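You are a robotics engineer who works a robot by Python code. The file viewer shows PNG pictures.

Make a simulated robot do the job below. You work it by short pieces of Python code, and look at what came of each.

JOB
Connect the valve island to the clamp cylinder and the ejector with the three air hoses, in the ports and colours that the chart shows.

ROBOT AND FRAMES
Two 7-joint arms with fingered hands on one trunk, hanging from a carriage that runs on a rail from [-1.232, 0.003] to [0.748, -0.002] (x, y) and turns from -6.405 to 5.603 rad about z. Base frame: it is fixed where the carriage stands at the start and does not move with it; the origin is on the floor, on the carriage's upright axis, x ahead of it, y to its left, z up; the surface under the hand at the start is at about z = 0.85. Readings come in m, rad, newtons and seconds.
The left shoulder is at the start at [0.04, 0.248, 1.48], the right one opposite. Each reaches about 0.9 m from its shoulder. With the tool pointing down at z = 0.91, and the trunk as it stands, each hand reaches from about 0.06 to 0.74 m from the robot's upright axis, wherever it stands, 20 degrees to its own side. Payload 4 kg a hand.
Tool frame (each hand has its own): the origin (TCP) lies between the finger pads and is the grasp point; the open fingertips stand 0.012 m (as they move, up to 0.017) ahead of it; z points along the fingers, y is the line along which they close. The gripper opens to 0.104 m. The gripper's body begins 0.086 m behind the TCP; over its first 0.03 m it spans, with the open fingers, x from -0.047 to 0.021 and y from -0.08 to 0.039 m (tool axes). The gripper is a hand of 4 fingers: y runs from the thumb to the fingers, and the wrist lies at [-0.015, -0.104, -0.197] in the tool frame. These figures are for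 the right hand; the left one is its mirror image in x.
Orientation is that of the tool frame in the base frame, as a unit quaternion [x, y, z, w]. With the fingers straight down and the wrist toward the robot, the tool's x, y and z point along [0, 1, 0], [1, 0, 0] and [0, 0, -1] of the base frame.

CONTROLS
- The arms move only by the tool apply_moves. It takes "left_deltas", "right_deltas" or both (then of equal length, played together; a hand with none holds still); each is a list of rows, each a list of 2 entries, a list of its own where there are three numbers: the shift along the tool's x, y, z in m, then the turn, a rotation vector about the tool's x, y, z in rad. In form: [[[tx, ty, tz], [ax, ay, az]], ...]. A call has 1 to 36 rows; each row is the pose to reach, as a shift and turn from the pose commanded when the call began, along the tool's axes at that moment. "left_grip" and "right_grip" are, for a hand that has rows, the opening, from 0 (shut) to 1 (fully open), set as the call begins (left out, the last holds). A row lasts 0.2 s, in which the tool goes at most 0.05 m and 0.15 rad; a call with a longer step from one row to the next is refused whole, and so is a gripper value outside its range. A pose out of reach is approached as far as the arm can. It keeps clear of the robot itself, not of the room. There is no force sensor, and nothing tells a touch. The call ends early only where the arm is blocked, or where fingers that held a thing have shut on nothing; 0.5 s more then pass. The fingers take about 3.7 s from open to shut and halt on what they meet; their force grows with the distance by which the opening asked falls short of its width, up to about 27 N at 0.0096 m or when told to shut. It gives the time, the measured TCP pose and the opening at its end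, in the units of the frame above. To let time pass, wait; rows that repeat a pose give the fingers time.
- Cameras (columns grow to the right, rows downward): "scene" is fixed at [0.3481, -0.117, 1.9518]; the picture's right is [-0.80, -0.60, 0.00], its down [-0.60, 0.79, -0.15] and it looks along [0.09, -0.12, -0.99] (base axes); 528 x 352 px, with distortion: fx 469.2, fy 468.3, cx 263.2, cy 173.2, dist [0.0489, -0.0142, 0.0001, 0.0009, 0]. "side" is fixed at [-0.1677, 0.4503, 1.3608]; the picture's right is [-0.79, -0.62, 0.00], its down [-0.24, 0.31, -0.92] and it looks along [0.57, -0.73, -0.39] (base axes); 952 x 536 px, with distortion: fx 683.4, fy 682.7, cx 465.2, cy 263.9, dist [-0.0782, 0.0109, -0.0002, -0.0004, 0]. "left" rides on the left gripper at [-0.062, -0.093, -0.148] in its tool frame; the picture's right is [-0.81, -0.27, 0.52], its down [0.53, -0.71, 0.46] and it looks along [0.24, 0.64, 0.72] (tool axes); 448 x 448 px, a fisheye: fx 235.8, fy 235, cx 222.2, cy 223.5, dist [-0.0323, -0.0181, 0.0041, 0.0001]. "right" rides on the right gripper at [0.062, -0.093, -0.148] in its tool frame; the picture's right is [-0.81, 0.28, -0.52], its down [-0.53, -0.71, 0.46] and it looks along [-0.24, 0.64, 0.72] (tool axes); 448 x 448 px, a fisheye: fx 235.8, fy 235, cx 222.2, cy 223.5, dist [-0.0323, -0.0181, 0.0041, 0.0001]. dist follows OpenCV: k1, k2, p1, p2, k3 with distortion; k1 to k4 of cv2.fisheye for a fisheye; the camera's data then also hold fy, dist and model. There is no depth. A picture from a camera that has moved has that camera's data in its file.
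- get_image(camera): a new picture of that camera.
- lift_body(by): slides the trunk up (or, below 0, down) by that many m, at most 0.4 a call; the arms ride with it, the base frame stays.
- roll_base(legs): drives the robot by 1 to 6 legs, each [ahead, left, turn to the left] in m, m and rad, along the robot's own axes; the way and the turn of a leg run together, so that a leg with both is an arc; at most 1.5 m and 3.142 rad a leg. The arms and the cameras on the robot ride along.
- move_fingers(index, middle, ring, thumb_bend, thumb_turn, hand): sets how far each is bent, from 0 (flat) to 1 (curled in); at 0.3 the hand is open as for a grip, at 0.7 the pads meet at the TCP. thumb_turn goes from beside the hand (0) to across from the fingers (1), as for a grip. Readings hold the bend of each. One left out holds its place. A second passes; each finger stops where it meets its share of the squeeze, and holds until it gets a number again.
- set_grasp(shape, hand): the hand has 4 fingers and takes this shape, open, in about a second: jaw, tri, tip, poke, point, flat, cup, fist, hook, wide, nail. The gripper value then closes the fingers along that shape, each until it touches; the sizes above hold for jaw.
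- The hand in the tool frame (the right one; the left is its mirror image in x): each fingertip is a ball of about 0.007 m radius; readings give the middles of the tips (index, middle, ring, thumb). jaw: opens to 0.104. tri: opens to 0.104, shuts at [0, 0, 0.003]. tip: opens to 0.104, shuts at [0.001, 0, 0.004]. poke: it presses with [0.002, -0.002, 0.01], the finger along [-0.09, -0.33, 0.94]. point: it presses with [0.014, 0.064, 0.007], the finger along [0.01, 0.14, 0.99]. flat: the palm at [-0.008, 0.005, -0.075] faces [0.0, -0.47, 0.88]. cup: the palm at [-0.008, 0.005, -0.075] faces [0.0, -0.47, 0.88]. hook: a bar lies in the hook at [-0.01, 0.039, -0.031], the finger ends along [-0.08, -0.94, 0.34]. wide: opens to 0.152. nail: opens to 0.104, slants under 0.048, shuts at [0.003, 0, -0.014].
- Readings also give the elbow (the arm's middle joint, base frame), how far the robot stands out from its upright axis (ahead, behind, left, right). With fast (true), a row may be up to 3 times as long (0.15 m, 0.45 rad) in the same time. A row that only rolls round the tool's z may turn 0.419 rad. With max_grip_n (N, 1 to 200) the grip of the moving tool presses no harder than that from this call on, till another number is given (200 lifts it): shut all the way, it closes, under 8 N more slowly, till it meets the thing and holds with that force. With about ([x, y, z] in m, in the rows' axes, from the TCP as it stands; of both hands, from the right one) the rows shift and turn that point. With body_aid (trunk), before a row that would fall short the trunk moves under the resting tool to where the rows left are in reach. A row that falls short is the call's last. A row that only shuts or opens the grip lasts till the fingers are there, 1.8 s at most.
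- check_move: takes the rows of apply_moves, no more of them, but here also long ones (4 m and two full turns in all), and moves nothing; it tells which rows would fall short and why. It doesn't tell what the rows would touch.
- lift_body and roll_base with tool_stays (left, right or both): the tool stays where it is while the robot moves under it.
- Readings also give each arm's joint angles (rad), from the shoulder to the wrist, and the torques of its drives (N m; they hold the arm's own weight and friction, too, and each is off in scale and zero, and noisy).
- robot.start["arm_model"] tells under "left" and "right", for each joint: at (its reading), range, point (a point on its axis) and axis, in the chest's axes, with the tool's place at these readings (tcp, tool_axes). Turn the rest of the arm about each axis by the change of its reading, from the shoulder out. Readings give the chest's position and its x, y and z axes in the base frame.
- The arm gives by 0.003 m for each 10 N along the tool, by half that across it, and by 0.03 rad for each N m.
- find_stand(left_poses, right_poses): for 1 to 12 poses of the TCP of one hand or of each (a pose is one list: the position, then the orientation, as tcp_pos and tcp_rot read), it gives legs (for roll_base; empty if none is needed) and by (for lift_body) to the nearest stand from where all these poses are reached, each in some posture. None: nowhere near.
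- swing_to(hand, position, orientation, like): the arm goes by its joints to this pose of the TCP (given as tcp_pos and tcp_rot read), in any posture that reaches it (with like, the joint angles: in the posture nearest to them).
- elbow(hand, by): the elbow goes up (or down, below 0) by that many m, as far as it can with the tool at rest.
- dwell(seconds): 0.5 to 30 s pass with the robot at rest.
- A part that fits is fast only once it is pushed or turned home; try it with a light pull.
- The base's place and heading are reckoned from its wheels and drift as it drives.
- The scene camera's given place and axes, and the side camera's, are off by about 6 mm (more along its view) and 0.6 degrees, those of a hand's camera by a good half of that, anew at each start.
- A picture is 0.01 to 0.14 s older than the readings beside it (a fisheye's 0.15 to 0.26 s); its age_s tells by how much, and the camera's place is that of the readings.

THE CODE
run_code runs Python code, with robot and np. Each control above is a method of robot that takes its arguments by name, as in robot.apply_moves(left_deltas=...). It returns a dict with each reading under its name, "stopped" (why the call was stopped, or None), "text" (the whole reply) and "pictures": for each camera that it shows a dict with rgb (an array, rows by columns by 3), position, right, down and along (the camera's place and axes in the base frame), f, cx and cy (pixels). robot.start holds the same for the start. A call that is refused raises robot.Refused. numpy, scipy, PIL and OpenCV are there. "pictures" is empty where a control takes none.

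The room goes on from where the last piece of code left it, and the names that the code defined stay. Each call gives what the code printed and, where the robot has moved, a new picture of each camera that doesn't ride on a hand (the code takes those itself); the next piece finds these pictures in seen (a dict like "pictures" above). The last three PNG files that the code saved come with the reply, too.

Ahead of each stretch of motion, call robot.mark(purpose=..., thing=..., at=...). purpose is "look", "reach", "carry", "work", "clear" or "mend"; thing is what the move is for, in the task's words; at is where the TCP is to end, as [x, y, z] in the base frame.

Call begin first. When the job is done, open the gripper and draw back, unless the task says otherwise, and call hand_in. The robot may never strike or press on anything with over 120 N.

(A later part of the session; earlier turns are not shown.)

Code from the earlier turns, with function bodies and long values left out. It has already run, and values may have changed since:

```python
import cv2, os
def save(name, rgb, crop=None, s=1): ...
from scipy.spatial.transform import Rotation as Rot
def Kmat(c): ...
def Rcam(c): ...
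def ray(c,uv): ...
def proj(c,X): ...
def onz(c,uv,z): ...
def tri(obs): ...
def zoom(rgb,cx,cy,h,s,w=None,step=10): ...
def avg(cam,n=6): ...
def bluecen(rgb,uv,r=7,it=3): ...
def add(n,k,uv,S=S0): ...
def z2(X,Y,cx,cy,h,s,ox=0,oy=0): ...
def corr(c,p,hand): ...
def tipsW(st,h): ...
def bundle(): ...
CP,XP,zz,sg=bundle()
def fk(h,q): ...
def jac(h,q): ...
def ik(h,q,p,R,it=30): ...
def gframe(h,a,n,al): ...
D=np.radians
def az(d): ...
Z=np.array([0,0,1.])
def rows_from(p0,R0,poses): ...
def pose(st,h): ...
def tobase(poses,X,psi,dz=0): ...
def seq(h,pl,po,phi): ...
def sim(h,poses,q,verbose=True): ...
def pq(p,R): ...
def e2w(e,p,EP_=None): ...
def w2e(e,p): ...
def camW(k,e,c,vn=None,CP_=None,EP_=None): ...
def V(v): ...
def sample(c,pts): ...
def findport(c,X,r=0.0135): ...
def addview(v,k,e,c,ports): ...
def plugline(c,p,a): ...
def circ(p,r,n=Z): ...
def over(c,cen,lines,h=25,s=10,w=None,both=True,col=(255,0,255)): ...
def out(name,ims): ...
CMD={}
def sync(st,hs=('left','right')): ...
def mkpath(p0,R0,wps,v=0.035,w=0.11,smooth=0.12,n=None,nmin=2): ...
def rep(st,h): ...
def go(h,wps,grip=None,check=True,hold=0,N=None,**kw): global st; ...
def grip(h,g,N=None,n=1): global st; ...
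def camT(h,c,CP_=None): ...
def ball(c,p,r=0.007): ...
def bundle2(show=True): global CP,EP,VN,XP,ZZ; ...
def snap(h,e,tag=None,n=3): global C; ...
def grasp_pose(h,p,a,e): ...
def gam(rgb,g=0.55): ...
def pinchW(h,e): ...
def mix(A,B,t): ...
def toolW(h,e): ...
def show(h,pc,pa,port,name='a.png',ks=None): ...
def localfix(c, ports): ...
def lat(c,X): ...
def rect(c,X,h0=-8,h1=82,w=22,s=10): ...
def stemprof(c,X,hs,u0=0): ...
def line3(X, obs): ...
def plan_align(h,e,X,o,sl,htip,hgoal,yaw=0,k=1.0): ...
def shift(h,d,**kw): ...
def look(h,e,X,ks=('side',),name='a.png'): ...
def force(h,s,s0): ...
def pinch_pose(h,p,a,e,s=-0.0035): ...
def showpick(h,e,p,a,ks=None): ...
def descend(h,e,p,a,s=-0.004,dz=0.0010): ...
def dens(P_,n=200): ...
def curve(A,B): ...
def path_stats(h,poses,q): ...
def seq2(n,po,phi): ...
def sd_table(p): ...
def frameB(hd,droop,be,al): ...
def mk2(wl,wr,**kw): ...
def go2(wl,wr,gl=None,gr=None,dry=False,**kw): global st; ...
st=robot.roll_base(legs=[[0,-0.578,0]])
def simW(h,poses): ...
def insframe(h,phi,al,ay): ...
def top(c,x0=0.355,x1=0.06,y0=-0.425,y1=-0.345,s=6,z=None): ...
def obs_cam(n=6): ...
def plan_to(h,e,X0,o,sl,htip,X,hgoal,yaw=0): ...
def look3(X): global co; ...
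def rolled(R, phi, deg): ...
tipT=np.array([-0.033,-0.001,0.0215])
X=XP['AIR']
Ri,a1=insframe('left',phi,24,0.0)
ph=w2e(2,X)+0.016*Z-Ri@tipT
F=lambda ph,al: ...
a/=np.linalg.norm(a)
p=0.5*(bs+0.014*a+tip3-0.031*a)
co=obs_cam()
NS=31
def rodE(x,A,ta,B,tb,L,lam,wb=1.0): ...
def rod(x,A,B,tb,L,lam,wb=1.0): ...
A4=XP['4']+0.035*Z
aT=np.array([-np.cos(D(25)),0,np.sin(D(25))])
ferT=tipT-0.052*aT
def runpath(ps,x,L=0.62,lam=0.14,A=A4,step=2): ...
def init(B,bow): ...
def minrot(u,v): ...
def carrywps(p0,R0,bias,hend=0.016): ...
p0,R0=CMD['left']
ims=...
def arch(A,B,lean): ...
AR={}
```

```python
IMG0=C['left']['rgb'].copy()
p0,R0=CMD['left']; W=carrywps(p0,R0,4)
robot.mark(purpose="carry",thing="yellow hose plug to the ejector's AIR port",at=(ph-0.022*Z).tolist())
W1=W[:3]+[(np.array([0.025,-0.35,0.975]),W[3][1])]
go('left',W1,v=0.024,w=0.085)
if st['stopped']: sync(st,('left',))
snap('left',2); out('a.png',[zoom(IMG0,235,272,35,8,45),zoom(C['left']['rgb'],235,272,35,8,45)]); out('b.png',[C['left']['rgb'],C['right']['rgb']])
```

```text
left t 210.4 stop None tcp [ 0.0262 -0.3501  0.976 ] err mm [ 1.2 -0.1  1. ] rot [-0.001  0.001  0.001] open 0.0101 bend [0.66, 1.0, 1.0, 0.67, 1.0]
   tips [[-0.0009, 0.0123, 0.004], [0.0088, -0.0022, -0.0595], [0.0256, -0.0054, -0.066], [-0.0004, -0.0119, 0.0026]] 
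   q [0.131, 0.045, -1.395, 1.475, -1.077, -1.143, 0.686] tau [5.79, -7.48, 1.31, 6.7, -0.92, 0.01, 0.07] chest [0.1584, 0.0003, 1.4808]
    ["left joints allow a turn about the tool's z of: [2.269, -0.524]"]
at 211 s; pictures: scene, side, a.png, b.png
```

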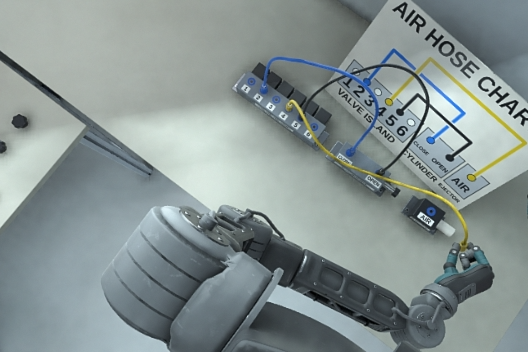

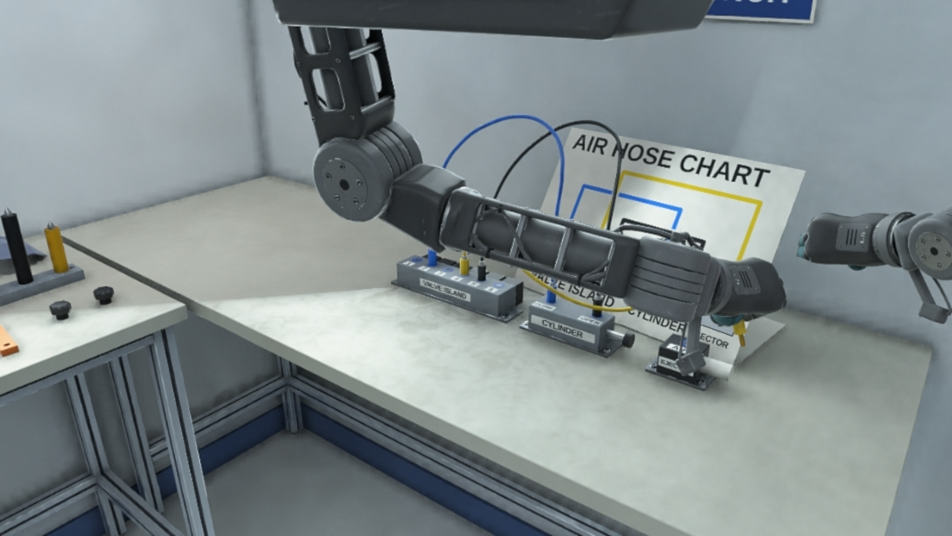

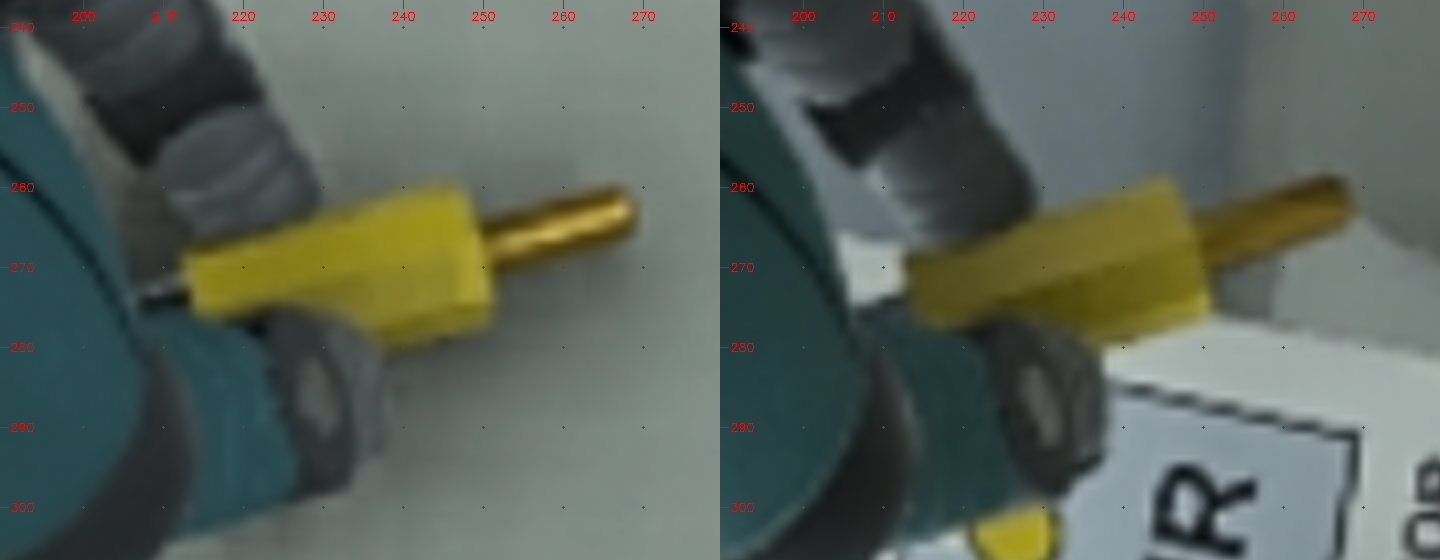

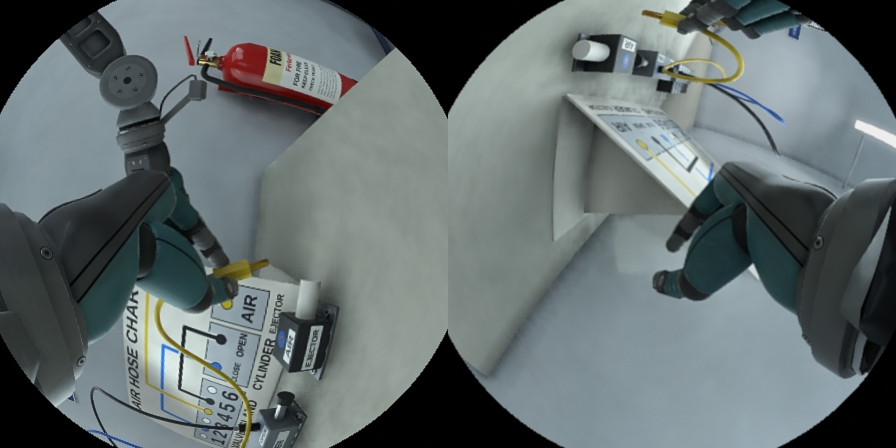

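```python
rodE0=rodE
def rodE(x,A,ta,B,tb,L,lam,wb=1.0):
    E,g=rodE0(x,A,ta,B,tb,L,lam,wb)
    v=x.reshape(-1,3); nr=np.linalg.norm(v,axis=1,keepdims=True); t=v/nr; ds=L/NS; P=A+ds*np.cumsum(t,0); gP=np.zeros_like(P)
    f=P[:,1]+0.384+0.1*(P[:,2]-0.93)+3000*(P[:,0]-0.278)**4*0.1; pen=np.minimum(f,0); k=2e4
    E+=0.5*k*(pen**2).sum(); gP+=k*pen[:,None]*np.c_[1200*(P[:,0]-0.278)**3,np.ones(NS),0.1*np.ones(NS)]
    g2=ds*np.cumsum(gP[::-1],0)[::-1]; g2=(g2-t*(g2*t).sum(1,keepdims=True))/nr
    return E,g+g2.ravel()
p0,R0=CMD['left']; co=obs_cam(); B=p0+R0@ferT
ims={k:np.ascontiguousarray(cv2.resize(c['rgb'],None,fx=3,fy=3,interpolation=cv2.INTER_CUBIC)) for k,c in [('scene',C['scene']),('right',co),('left',C['left'])]}
XS={}
for (L,lam),col in zip([(0.62,0.10),(0.62,0.115),(0.62,0.125),(0.62,0.135)],[(255,0,0),(0,255,0),(255,0,255),(0,255,255)]):
    th_=np.interp(np.linspace(0,1,NS),[0,.2,.45,.7,1],D(np.array([90,-35,0,50,-66])))[:,None]; x=np.cos(th_)*az(175)+np.sin(th_)*Z
    x,P,M,Fo=rod(x,A4,B,R0@aT,L,lam); XS[lam]=x; print(lam,P[16],np.round(R0.T@(M+np.cross(R0@ferT,Fo)),1))
    for k,c in [('scene',C['scene']),('right',co),('left',C['left'])]:
        for q in proj(c,P): cv2.circle(ims[k],tuple(np.round(q*3+1).astype(int).tolist()),2,col,-1)
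out('a.png',[ims['scene'][250:800,820:1450],ims['right'][0:550,550:1000],ims['left'][794:1344,350:900]])
for lam in (0.10,0.115,0.125):
    print('direct',lam); runpath(mkpath(p0,R0,W[4:]+[(ph-0.03*Z,Ri)],v=0.02,w=0.07),XS[lam],lam=lam,step=3)
    print('high',lam); runpath(mkpath(p0,R0,[(np.array([0.10,-0.37,1.12]),R0),(ph+0.05*Z,Ri),(ph-0.03*Z,Ri)],v=0.025,w=0.07),XS[lam],lam=lam,step=3)
```

```text
obs shift [-0.2119 -0.07  ] 0.996
0.1 [ 0.2583 -0.3228  0.8521] [ -9.5 -19.9 -20.8]
0.115 [ 0.271  -0.2804  0.8914] [ -8.9 -10.7 -19.4]
0.125 [ 0.2801 -0.2451  0.9626] [ -7.3  -2.8 -15.8]
0.135 [ 0.2856 -0.2659  1.0616] [-4.4 -0.3 -9.4]
direct 0.1
0 [ 0.029 -0.353  0.975] mid [ 0.26  -0.323  0.852] M tool [ -9.7 -19.5 -21.2] F [-241.  -44.  171.]
3 [ 0.056 -0.373  0.973] mid [ 0.272 -0.316  0.853] M tool [-11.5 -13.9 -24.7] F [-272.  -15.  153.]
6 [ 0.083 -0.388  0.964] mid [ 0.27  -0.283  0.855] M tool [-12.1   7.7 -25.8] F [-294.   11.  134.]
9 [ 0.094 -0.387  0.926] mid [ 0.278 -0.262  0.852] M tool [ -9.6  14.8 -20.3] F [-278.   22.  115.]
10 [ 0.094 -0.387  0.92 ] mid [ 0.281 -0.26   0.852] M tool [ -9.5  14.6 -20.1] F [-276.   23.  113.]
high 0.1
0 [ 0.029 -0.351  0.984] mid [ 0.257 -0.327  0.853] M tool [ -9.5 -20.8 -20.9] F [-240.  -49.  177.]
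3 [ 0.061 -0.359  1.044] mid [ 0.237 -0.376  0.866] M tool [ -8.5 -27.8 -18.7] F [-265.  -47.  199.]
6 [ 0.092 -0.368  1.104] mid [ 0.234 -0.38   0.908] M tool [ -8.5 -29.1 -18.7] F [-277.  -41.  197.]
9 [ 0.098 -0.376  1.079] mid [ 0.246 -0.371  0.897] M tool [ -9.9 -25.7 -21.4] F [-301.  -13.  169.]
12 [ 0.095 -0.383  1.029] mid [ 0.249 -0.282  0.892] M tool [-12.3  10.6 -26.3] F [-305.    4.  139.]
15 [ 0.094 -0.387  0.969] mid [ 0.258 -0.279  0.859] M tool [-10.3  16.8 -21.8] F [-298.   18.  126.]
18 [ 0.094 -0.387  0.92 ] mid [ 0.281 -0.26   0.852] M tool [ -9.5  14.6 -20.1] F [-276.   23.  113.]
direct 0.115
0 [ 0.029 -0.353  0.975] mid [ 0.273 -0.278  0.894] M tool [ -9.1  -9.7 -19.8] F [-186.  -23.  113.]
3 [ 0.056 -0.373  0.973] mid [ 0.278 -0.256  0.915] M tool [ -9.5   0.5 -20.3] F [-197.   -0.   96.]
6 [ 0.083 -0.388  0.964] mid [ 0.273 -0.242  0.928] M tool [ -7.8  10.6 -16.4] F [-196.   21.   81.]
9 [ 0.094 -0.387  0.926] mid [ 0.28  -0.237  0.909] M tool [ -6.9  12.8 -14.4] F [-196.   28.   75.]
10 [ 0.094 -0.387  0.92 ] mid [ 0.282 -0.237  0.906] M tool [ -6.9  12.6 -14.4] F [-196.   28.   75.]
high 0.115
0 [ 0.029 -0.351  0.984] mid [ 0.272 -0.278  0.896] M tool [ -9.1 -10.4 -19.7] F [-184.  -26.  115.]
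3 [ 0.061 -0.359  1.044] mid [ 0.276 -0.261  0.937] M tool [ -9.8  -6.8 -21.3] F [-188.  -23.  110.]
6 [ 0.092 -0.368  1.104] mid [ 0.28  -0.244  0.992] M tool [-10.   -1.5 -21.6] F [-186.  -21.  101.]
9 [ 0.098 -0.376  1.079] mid [ 0.276 -0.238  0.991] M tool [ -9.3   5.3 -20.1] F [-191.   -5.   90.]
12 [ 0.095 -0.383  1.029] mid [ 0.267 -0.238  0.967] M tool [ -7.8  11.7 -16.6] F [-195.   16.   80.]
15 [ 0.094 -0.387  0.969] mid [ 0.269 -0.238  0.933] M tool [ -6.8  13.9 -14.2] F [-195.   28.   75.]
18 [ 0.094 -0.387  0.92 ] mid [ 0.282 -0.237  0.906] M tool [ -6.9  12.6 -14.4] F [-196.   28.   75.]
direct 0.125
0 [ 0.029 -0.353  0.975] mid [ 0.281 -0.244  0.966] M tool [ -7.3  -1.9 -15.7] F [-151.   -9.   77.]
3 [ 0.056 -0.373  0.973] mid [ 0.282 -0.238  0.991] M tool [ -6.7   3.9 -14.2] F [-154.   10.   66.]
6 [ 0.083 -0.388  0.964] mid [ 0.279 -0.235  0.997] M tool [ -5.6   8.8 -11.6] F [-153.   27.   58.]
9 [ 0.094 -0.387  0.926] mid [ 0.282 -0.23   0.976] M tool [ -5.   10.1 -10.3] F [-155.   34.   54.]
10 [ 0.094 -0.387  0.92 ] mid [ 0.283 -0.23   0.973] M tool [ -5.   10.  -10.2] F [-155.   34.   54.]
high 0.125
0 [ 0.029 -0.351  0.984] mid [ 0.282 -0.243  0.969] M tool [ -7.3  -2.4 -15.9] F [-150.  -11.   79.]
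3 [ 0.061 -0.359  1.044] mid [ 0.294 -0.232  1.016] M tool [ -7.4   0.2 -15.9] F [-146.   -9.   72.]
6 [ 0.092 -0.368  1.104] mid [ 0.31  -0.231  1.071] M tool [ -7.1   1.9 -15.2] F [-139.   -8.   65.]
9 [ 0.098 -0.376  1.079] mid [ 0.303 -0.231  1.065] M tool [ -6.6   5.2 -14.1] F [-144.    6.   60.]
12 [ 0.095 -0.383  1.029] mid [ 0.286 -0.232  1.036] M tool [ -5.8   8.8 -12.2] F [-149.   23.   55.]
15 [ 0.094 -0.387  0.969] mid [ 0.279 -0.231  1.   ] M tool [ -5.1  10.5 -10.5] F [-152.   33.   53.]
18 [ 0.094 -0.387  0.92 ] mid [ 0.283 -0.23   0.973] M tool [ -5.   10.  -10.2] F [-155.   34.   54.]
at 211 s; pictures: a.png
```

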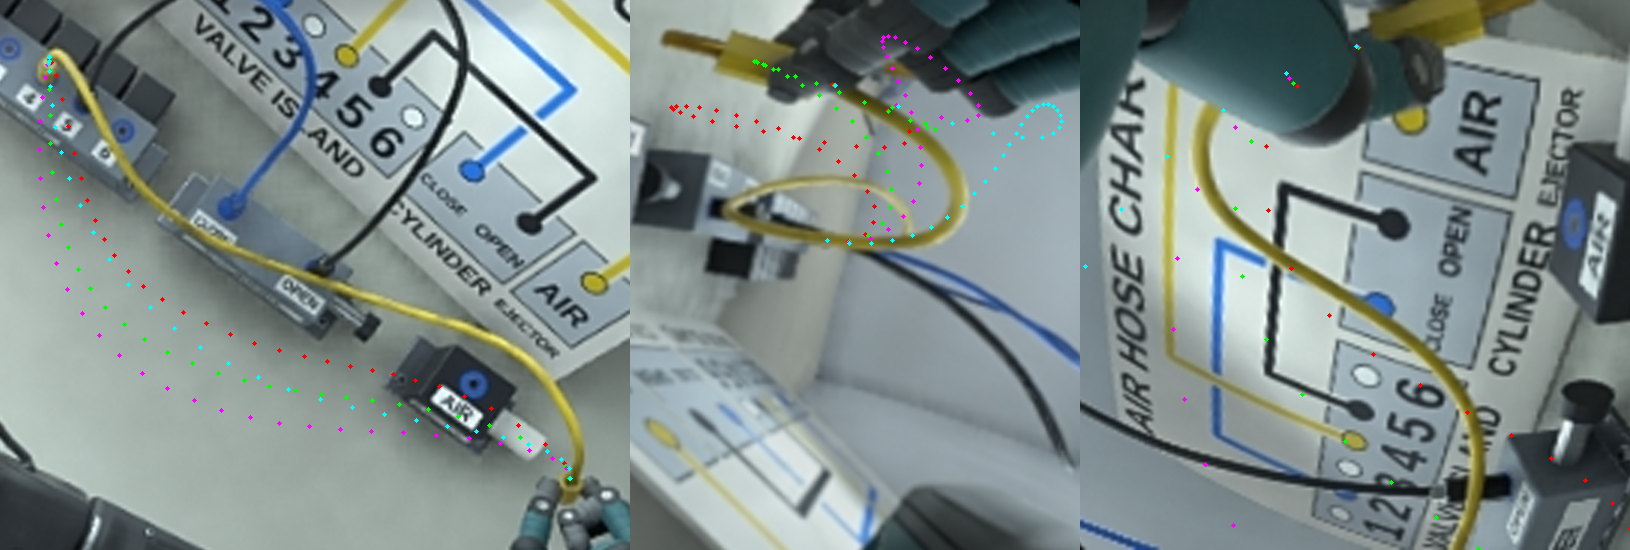

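```python
tp,e=tri([(C['left'],(268.3,261)),(co,(195,13.3)),(C['side'],(742.5,345))]); pt,Rt=toolW('left',2); print(Rt.T@(tp-pt),e)
go('left',[(np.array([0.072,-0.381,0.968]),mix(R0,Ri,0.8)),(ph,Ri)],v=0.014,w=0.055)
if st['stopped']: sync(st,('left',))
look3(X); out('b.png',[C['left']['rgb'],C['right']['rgb'],zoom(C['left']['rgb'],235,272,32,7,45)])
```

```text
[-0.0331  0.0005  0.0213] [array([-1.4,  0.2]), array([-1.3, -0.5]), array([-0.2, -0. ])]
left t 213.2 stop None tcp [ 0.0943 -0.3867  0.9505] err mm [0.6 0.5 0.1] rot [ 0.001  0.003 -0.001] open 0.0101 bend [0.66, 1.0, 1.0, 0.67, 1.0]
   tips [[-0.0009, 0.0123, 0.004], [0.0088, -0.0022, -0.0595], [0.0256, -0.0054, -0.066], [-0.0004, -0.0119, 0.0026]] 
   q [0.241, 0.218, -1.471, 1.484, -1.066, -1.058, 0.398] tau [7.7, -5.18, 3.37, 6.1, -0.81, -0.29, -0.07] chest [0.1582, 0.0003, 1.4806]
    ["left joints allow a turn about the tool's z of: [2.094, -1.047]"]
obs shift [-0.186  -0.0597] 0.996
at 214 s; pictures: scene, side, a.png, b.png
```

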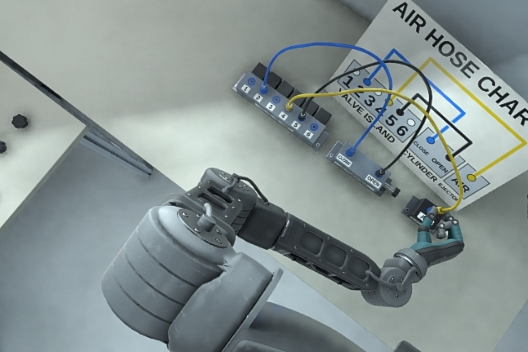

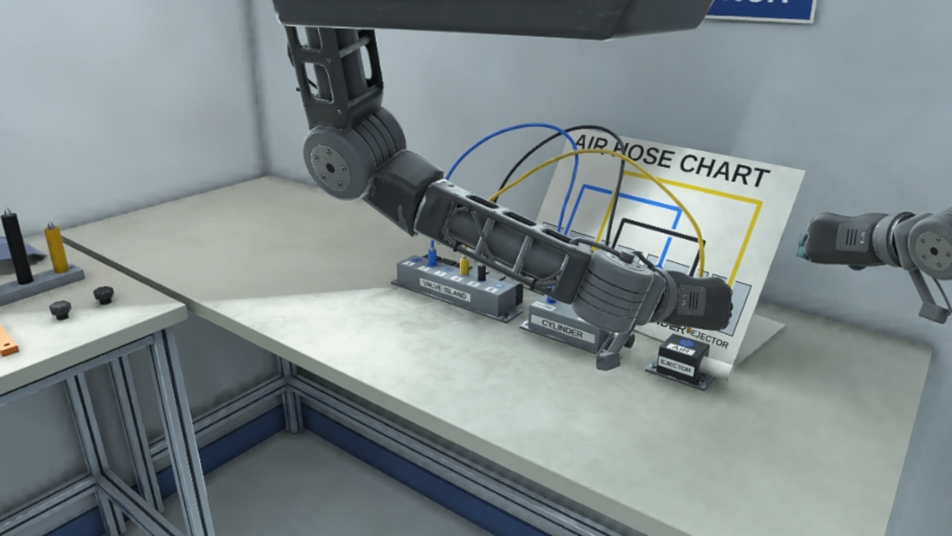

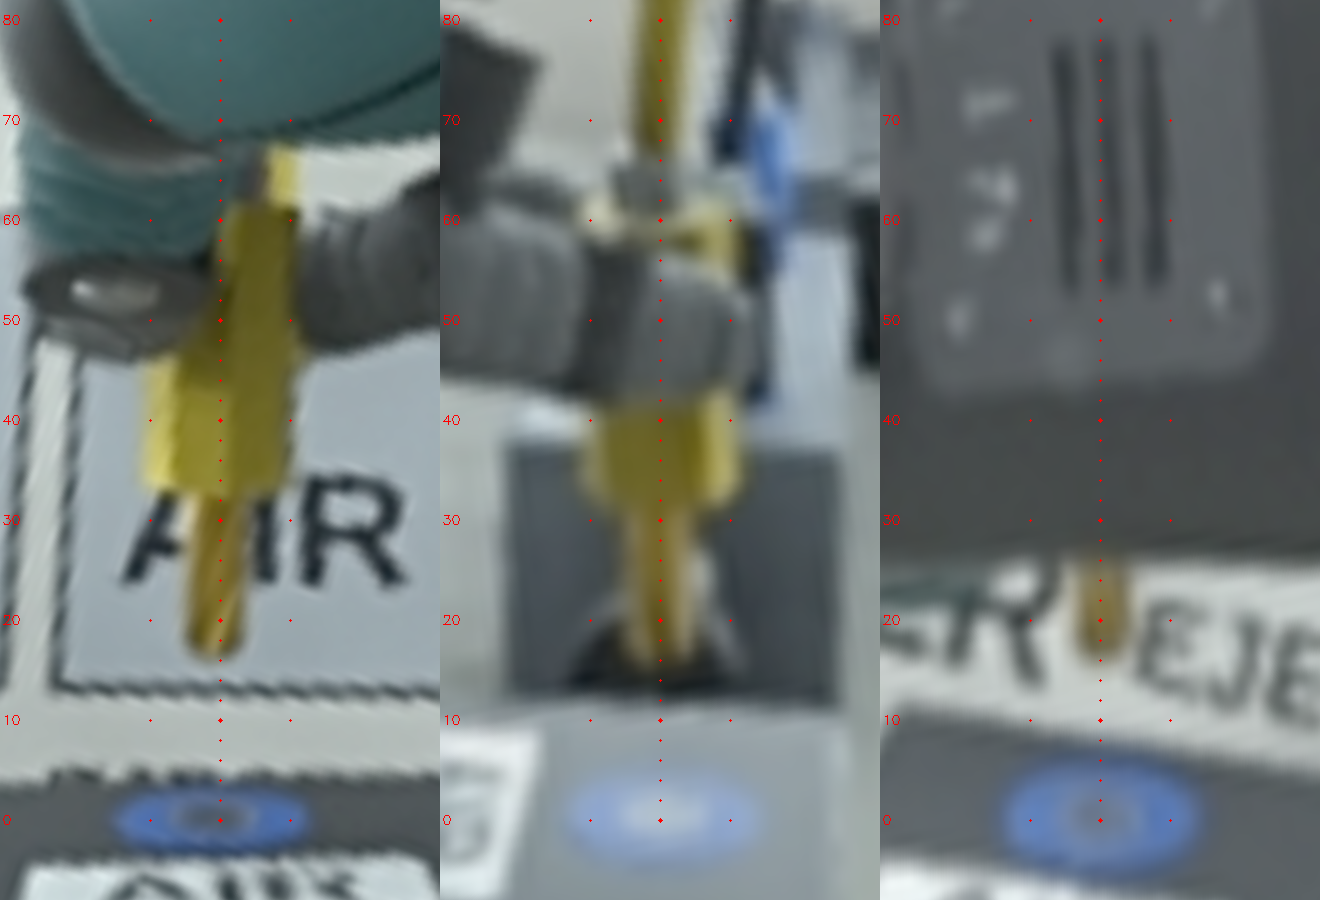

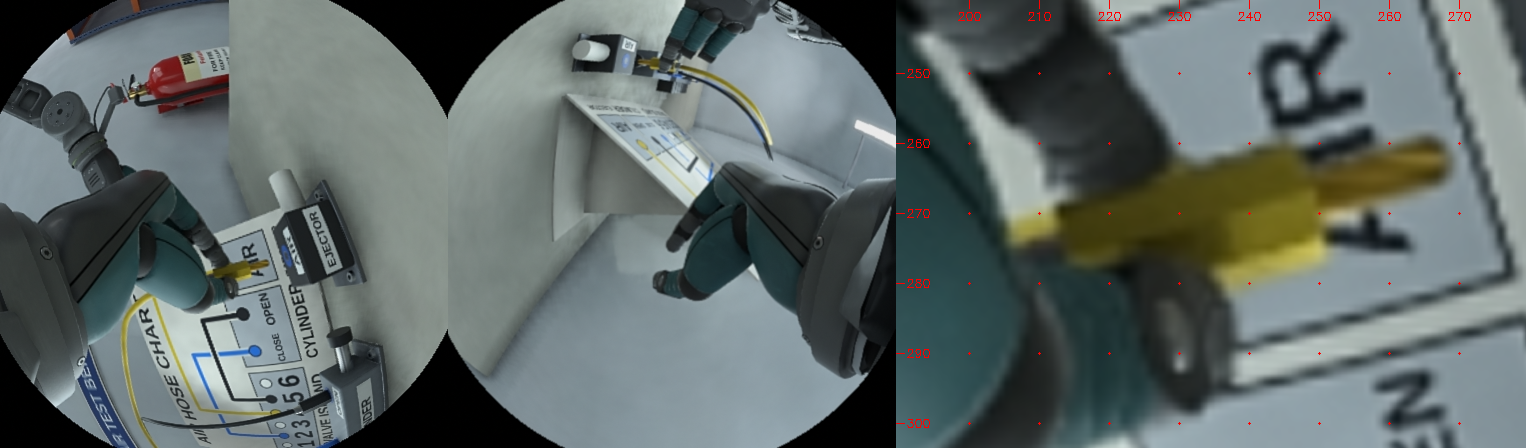

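```python
snap('left',2); co=localfix(obs_cam(),['AIR']); cl=localfix(C['left'],['AIR']); cs=localfix(C['side'],['AIR'])
for c,hs in [(cl,[18,21,24,27,30]),(co,[18,21,24,27]),(cs,[18,20,22,24])]: print(stemprof(c,X,hs).T)
out('a.png',[rect(cl,X),rect(co,X),rect(cs,X)])
```

```text
obs shift [-0.1852 -0.0587] 0.996
fix [ 0.05 -0.06 -0.04  0.05  0.02  0.03] res px [ 0.   -0.01]
fix [-0.35 -0.63  0.17  0.24 -0.16 -0.04] res px [-0.02 -0.03]
fix [-0.05  0.04  0.01 -0.08 -0.12  0.04] res px [-0.  0.]
[[18.     21.     24.     27.     30.    ]
 [ 0.2862  0.334   0.3858  0.4106  0.5263]
 [89.906  99.9296 96.372  88.7541 91.4661]]
[[18.     21.     24.     27.    ]
 [-0.1069  0.0592 -0.0497 -0.0853]
 [53.6092 67.4053 75.0301 80.2192]]
[[18.     20.     22.     24.    ]
 [ 0.2973  0.2703  0.2382  0.2217]
 [48.2074 62.3879 60.179  45.1245]]
at 214 s; pictures: a.png
```

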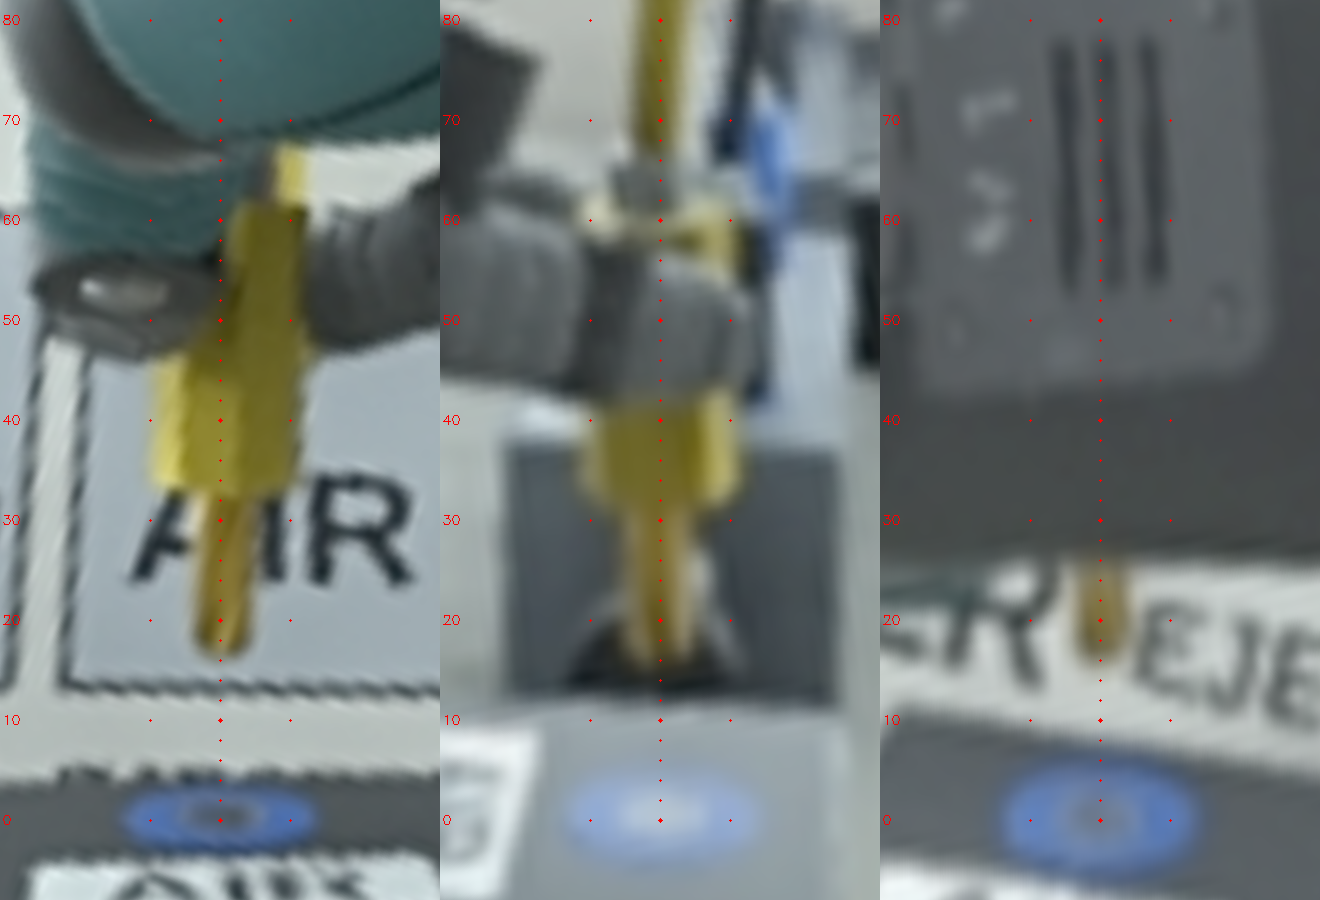

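```python
o,sl=line3(X,[(cl,0.28,18,0.2),(cl,0.5,30,0.2),(cl,1.2,60,0.4),(co,-0.25,18,0.2),(co,-0.6,66,0.4),(cs,0.27,20,0.3)])
pn,Rn=plan_align('left',2,X,o,sl,16,2.5)
go('left',[(pn,Rn)],v=0.005); ST_FREE=st
snap('left',2); co=obs_cam(); cl=C['left']; cs=dict(cs,rgb=C['side']['rgb'])
for c,hs in [(cl,[5,8,11,14,17]),(co,[5,8,11,14]),(cs,[5,8,11,14])]: print(stemprof(c,X,hs).T)
out('a.png',[rect(cl,X),rect(co,X),rect(cs,X)])
```

```text
tip off [-0.2203  0.2117 16.    ] tilt [ 0.3413  1.1865 -0.    ] tip in tool [-0.0331 -0.0002  0.0216] axis in tool [-0.907  -0.0187  0.4208]
left t 215.1 stop None tcp [ 0.0939 -0.3882  0.9367] err mm [-0.8 -0.5 -0.3] rot [-0.001 -0.005  0.002] open 0.0101 bend [0.66, 1.0, 1.0, 0.67, 1.0]
   tips [[-0.0009, 0.0123, 0.004], [0.0088, -0.0022, -0.0595], [0.0256, -0.0054, -0.066], [-0.0004, -0.0119, 0.0026]] 
   q [0.239, 0.204, -1.475, 1.429, -1.093, -1.04, 0.454] tau [7.61, -4.92, 3.02, 6.0, -0.88, -0.16, -0.01] chest [0.1583, 0.0003, 1.4806]
    ["left joints allow a turn about the tool's z of: [2.094, -1.047]"]
obs shift [-0.1276 -0.0715] 0.995
[[ 5.      8.     11.     14.     17.    ]
 [ 1.5308  1.1497  1.0656  1.1494  1.0647]
 [30.2857 37.5931 63.042  78.0987 88.6481]]
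[[ 5.      8.     11.     14.    ]
 [ 1.5713  1.7991  1.6436  1.4749]
 [16.2435 33.2912 47.4476 53.3027]]
[[ 5.      8.     11.     14.    ]
 [ 0.5611  0.535   0.0747 -2.1499]
 [22.9183 15.9179  6.1446  0.7979]]
at 215 s; pictures: scene, side, a.png
```

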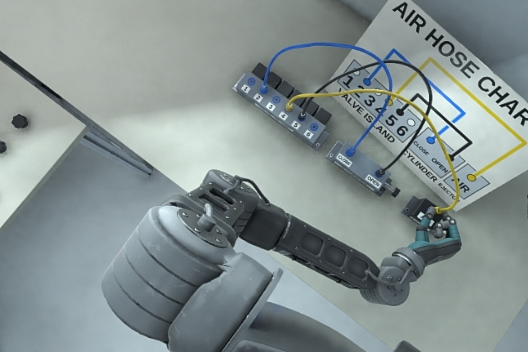

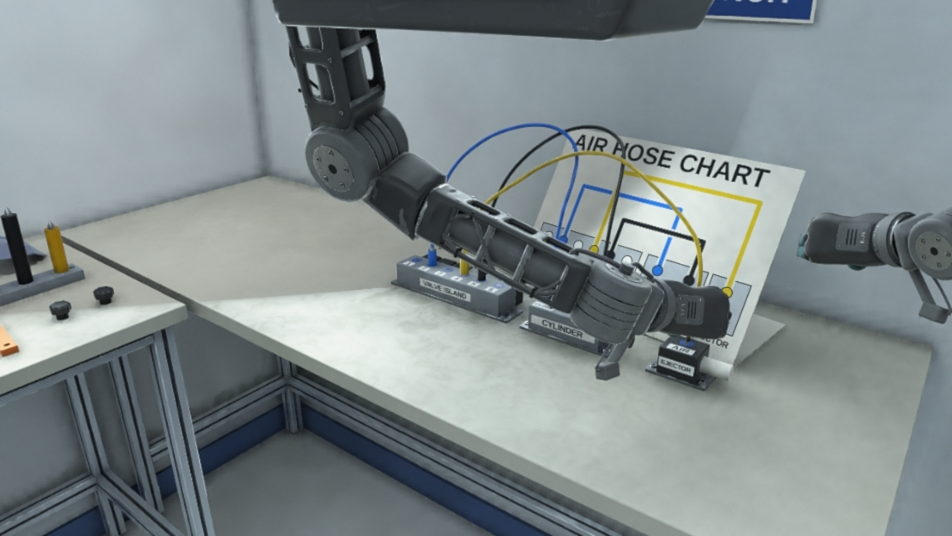

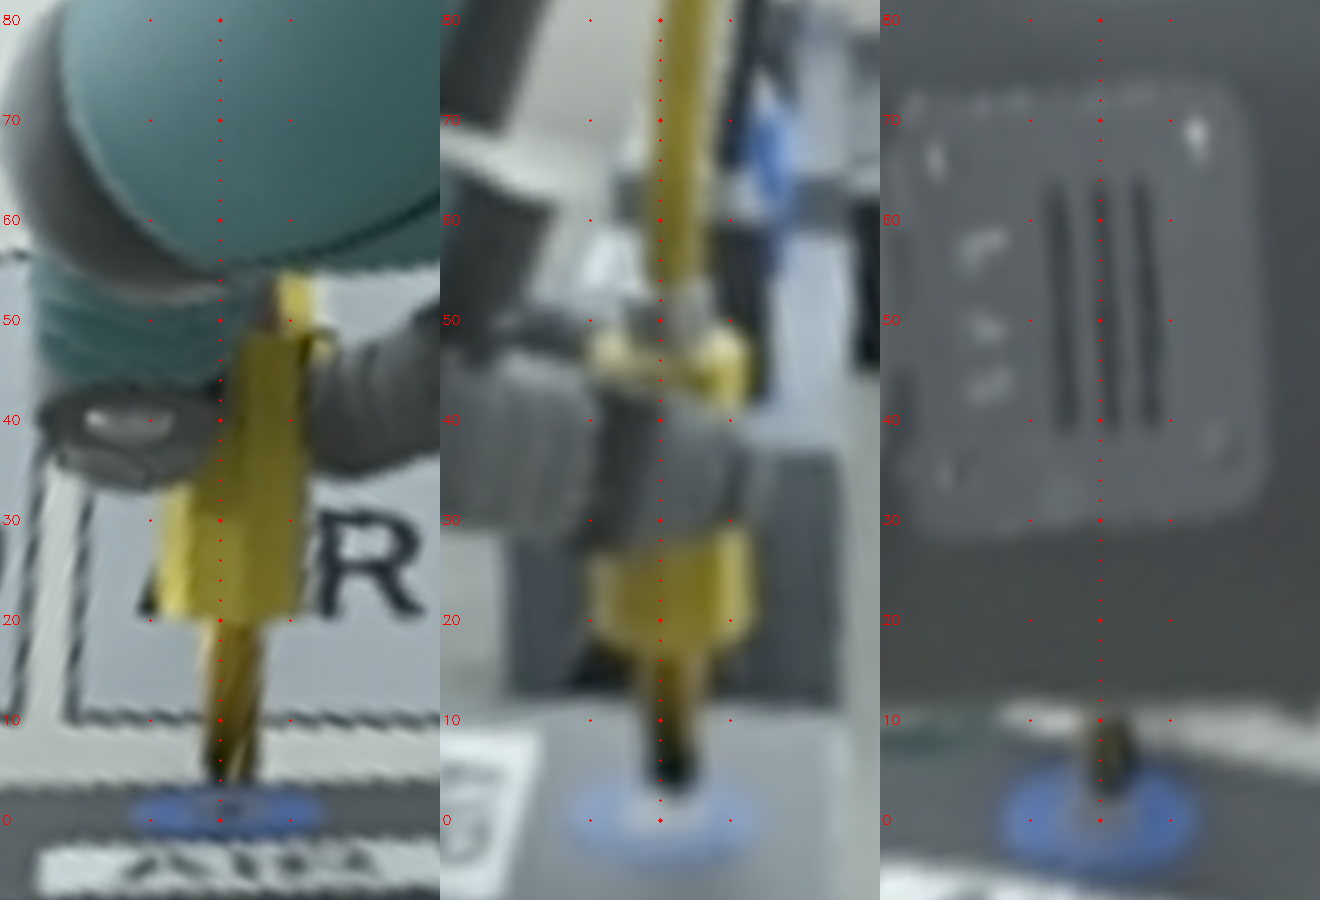

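```python
p0,R0=CMD['left']
go('left',[(p0+np.array([0.3,0.8,-1.2])/1000,R0),(p0+np.array([0.3,0.8,-9.5])/1000,R0)],v=0.003)
print(force('left',st,ST_FREE))
look3(X)
```

```text
left t 216.6 stop None tcp [ 0.094  -0.3867  0.9286] err mm [-1.   0.2  1.1] rot [-0.001 -0.005  0.002] open 0.0097 bend [0.66, 1.0, 1.0, 0.67, 1.0]
   tips [[-0.0009, 0.0123, 0.004], [0.0088, -0.0022, -0.0595], [0.0256, -0.0054, -0.066], [-0.0003, -0.01, 0.0027]] 
   q [0.236, 0.194, -1.478, 1.395, -1.112, -1.033, 0.483] tau [6.35, -4.31, 2.16, 5.35, -0.32, -0.1, 0.07] chest [0.1582, 0.0002, 1.4806]
    ["left joints allow a turn about the tool's z of: [2.094, -0.873]"]
[ 0.4277  1.5418 -1.9976]
obs shift [-0.1192 -0.1709] 0.994
at 217 s; pictures: scene, side, a.png
```

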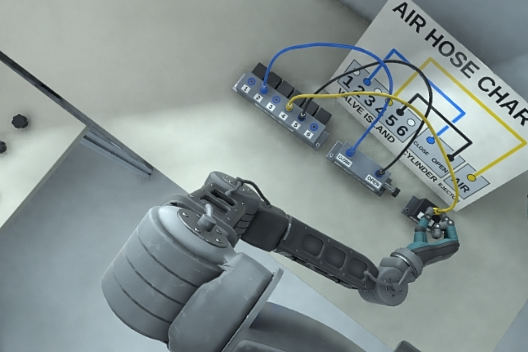

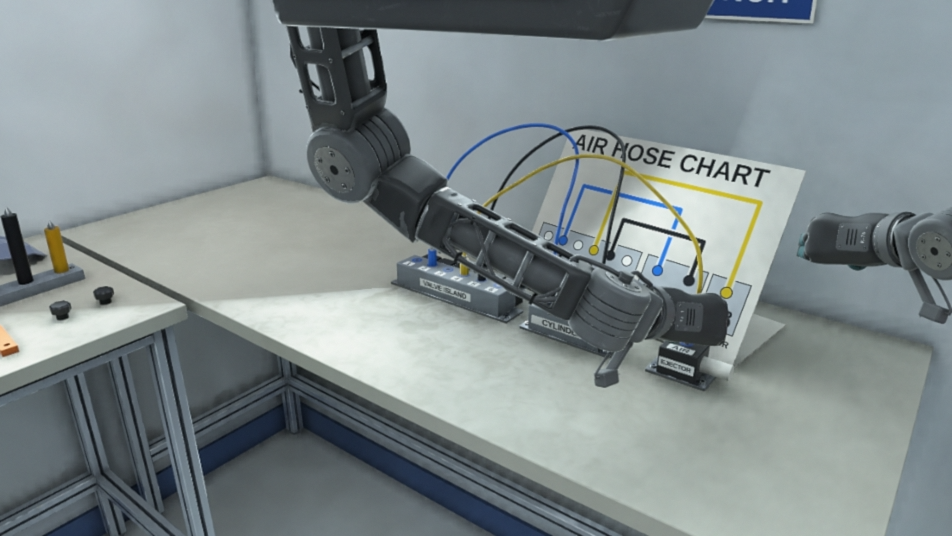

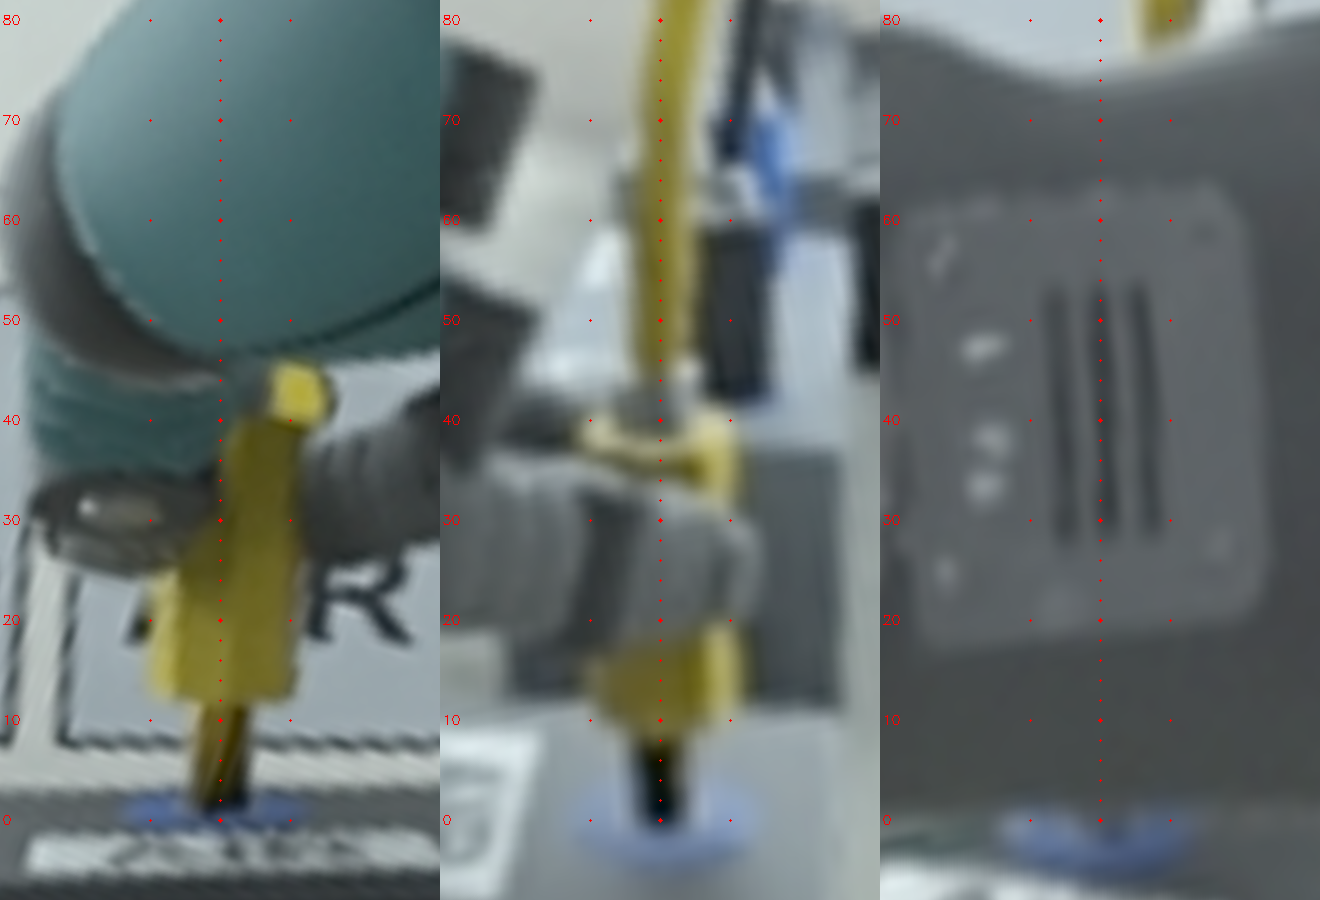

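```python
p0,R0=CMD['left']; PIN0=(p0.copy(),R0.copy())
robot.mark(purpose="work",thing="press the yellow hose plug home in AIR",at=(p0+np.array([3.5,3.2,-21])/1000).tolist())
go('left',[(p0+np.array([0.6,0.2,-5.3])/1000,rolled(R0,0,1)),(p0+np.array([3.3,2.3,-16.5])/1000,rolled(R0,0,5))],grip=0,N=200,v=0.003)
print(force('left',st,ST_FREE))
look3(X)
```

```text
left t 218.7 stop None tcp [ 0.0951 -0.3845  0.9186] err mm [-3.2  0.1  7.6] rot [-0.008  0.003 -0.001] open 0.0081 bend [0.66, 1.0, 1.0, 0.68, 1.0]
   tips [[-0.0009, 0.0123, 0.004], [0.0088, -0.0022, -0.0595], [0.0256, -0.0054, -0.066], [0.0025, -0.0096, 0.0011]] 
   q [0.234, 0.194, -1.501, 1.333, -1.227, -1.023, 0.667] tau [1.32, -0.95, -0.1, 0.06, 1.96, 1.11, 0.47] chest [0.1583, -0.0003, 1.4807]
    ["left joints allow a turn about the tool's z of: [2.094, -0.873]"]
[ -0.4274   1.4044 -16.1728]
obs shift [-0.0272 -0.8087] 0.991
at 219 s; pictures: scene, side, a.png
```

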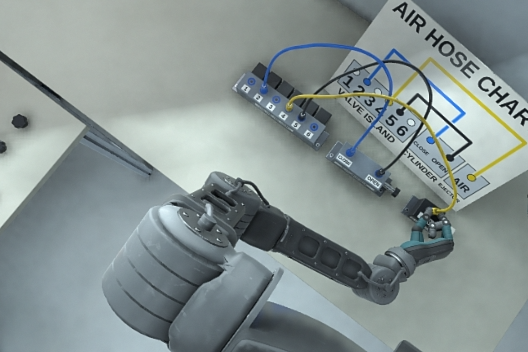

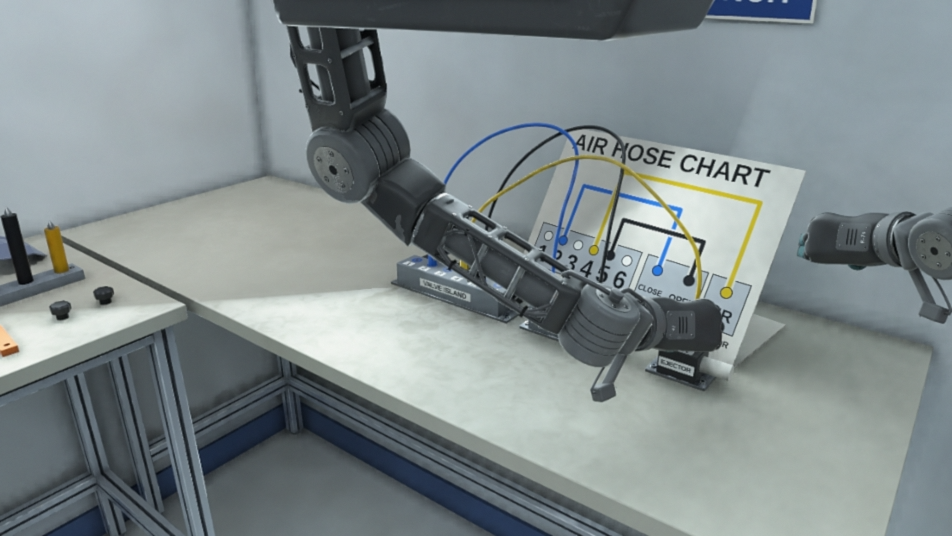

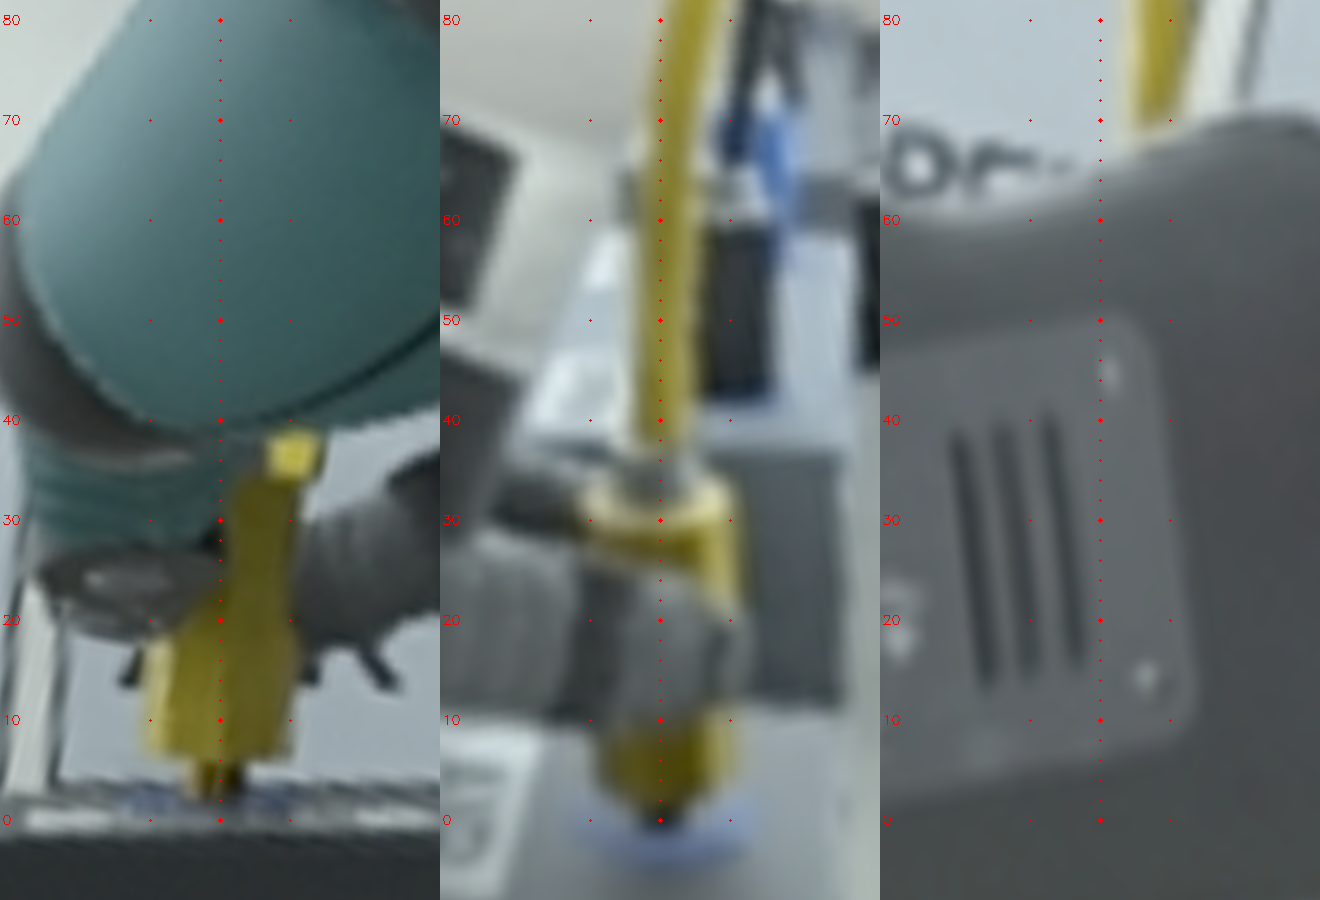

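```python
p0,R0=CMD['left']
go('left',[(p0+np.array([3.2,0.7,-3.5])/1000,rolled(R0,0,2))],v=0.003)
print(force('left',st,ST_FREE))
look3(X)
```

```text
left t 219.8 stop None tcp [ 0.0966 -0.3865  0.9141] err mm [-4.9 -2.6  6.6] rot [-0.011  0.007  0.   ] open 0.0081 bend [0.66, 1.0, 1.0, 0.67, 1.0]
   tips [[-0.0009, 0.0123, 0.004], [0.0088, -0.0022, -0.0595], [0.0256, -0.0054, -0.066], [0.0023, -0.0083, 0.0023]] 
   q [0.234, 0.194, -1.51, 1.306, -1.272, -1.028, 0.745] tau [1.5, 0.53, 0.48, 0.27, 1.93, 0.44, 0.28] chest [0.1579, -0.0002, 1.4807]
    ["left joints allow a turn about the tool's z of: [2.269, -0.698]"]
[  3.3555   2.9359 -13.4876]
obs shift [-0.1148 -0.7503] 0.99
at 220 s; pictures: scene, side, a.png
```

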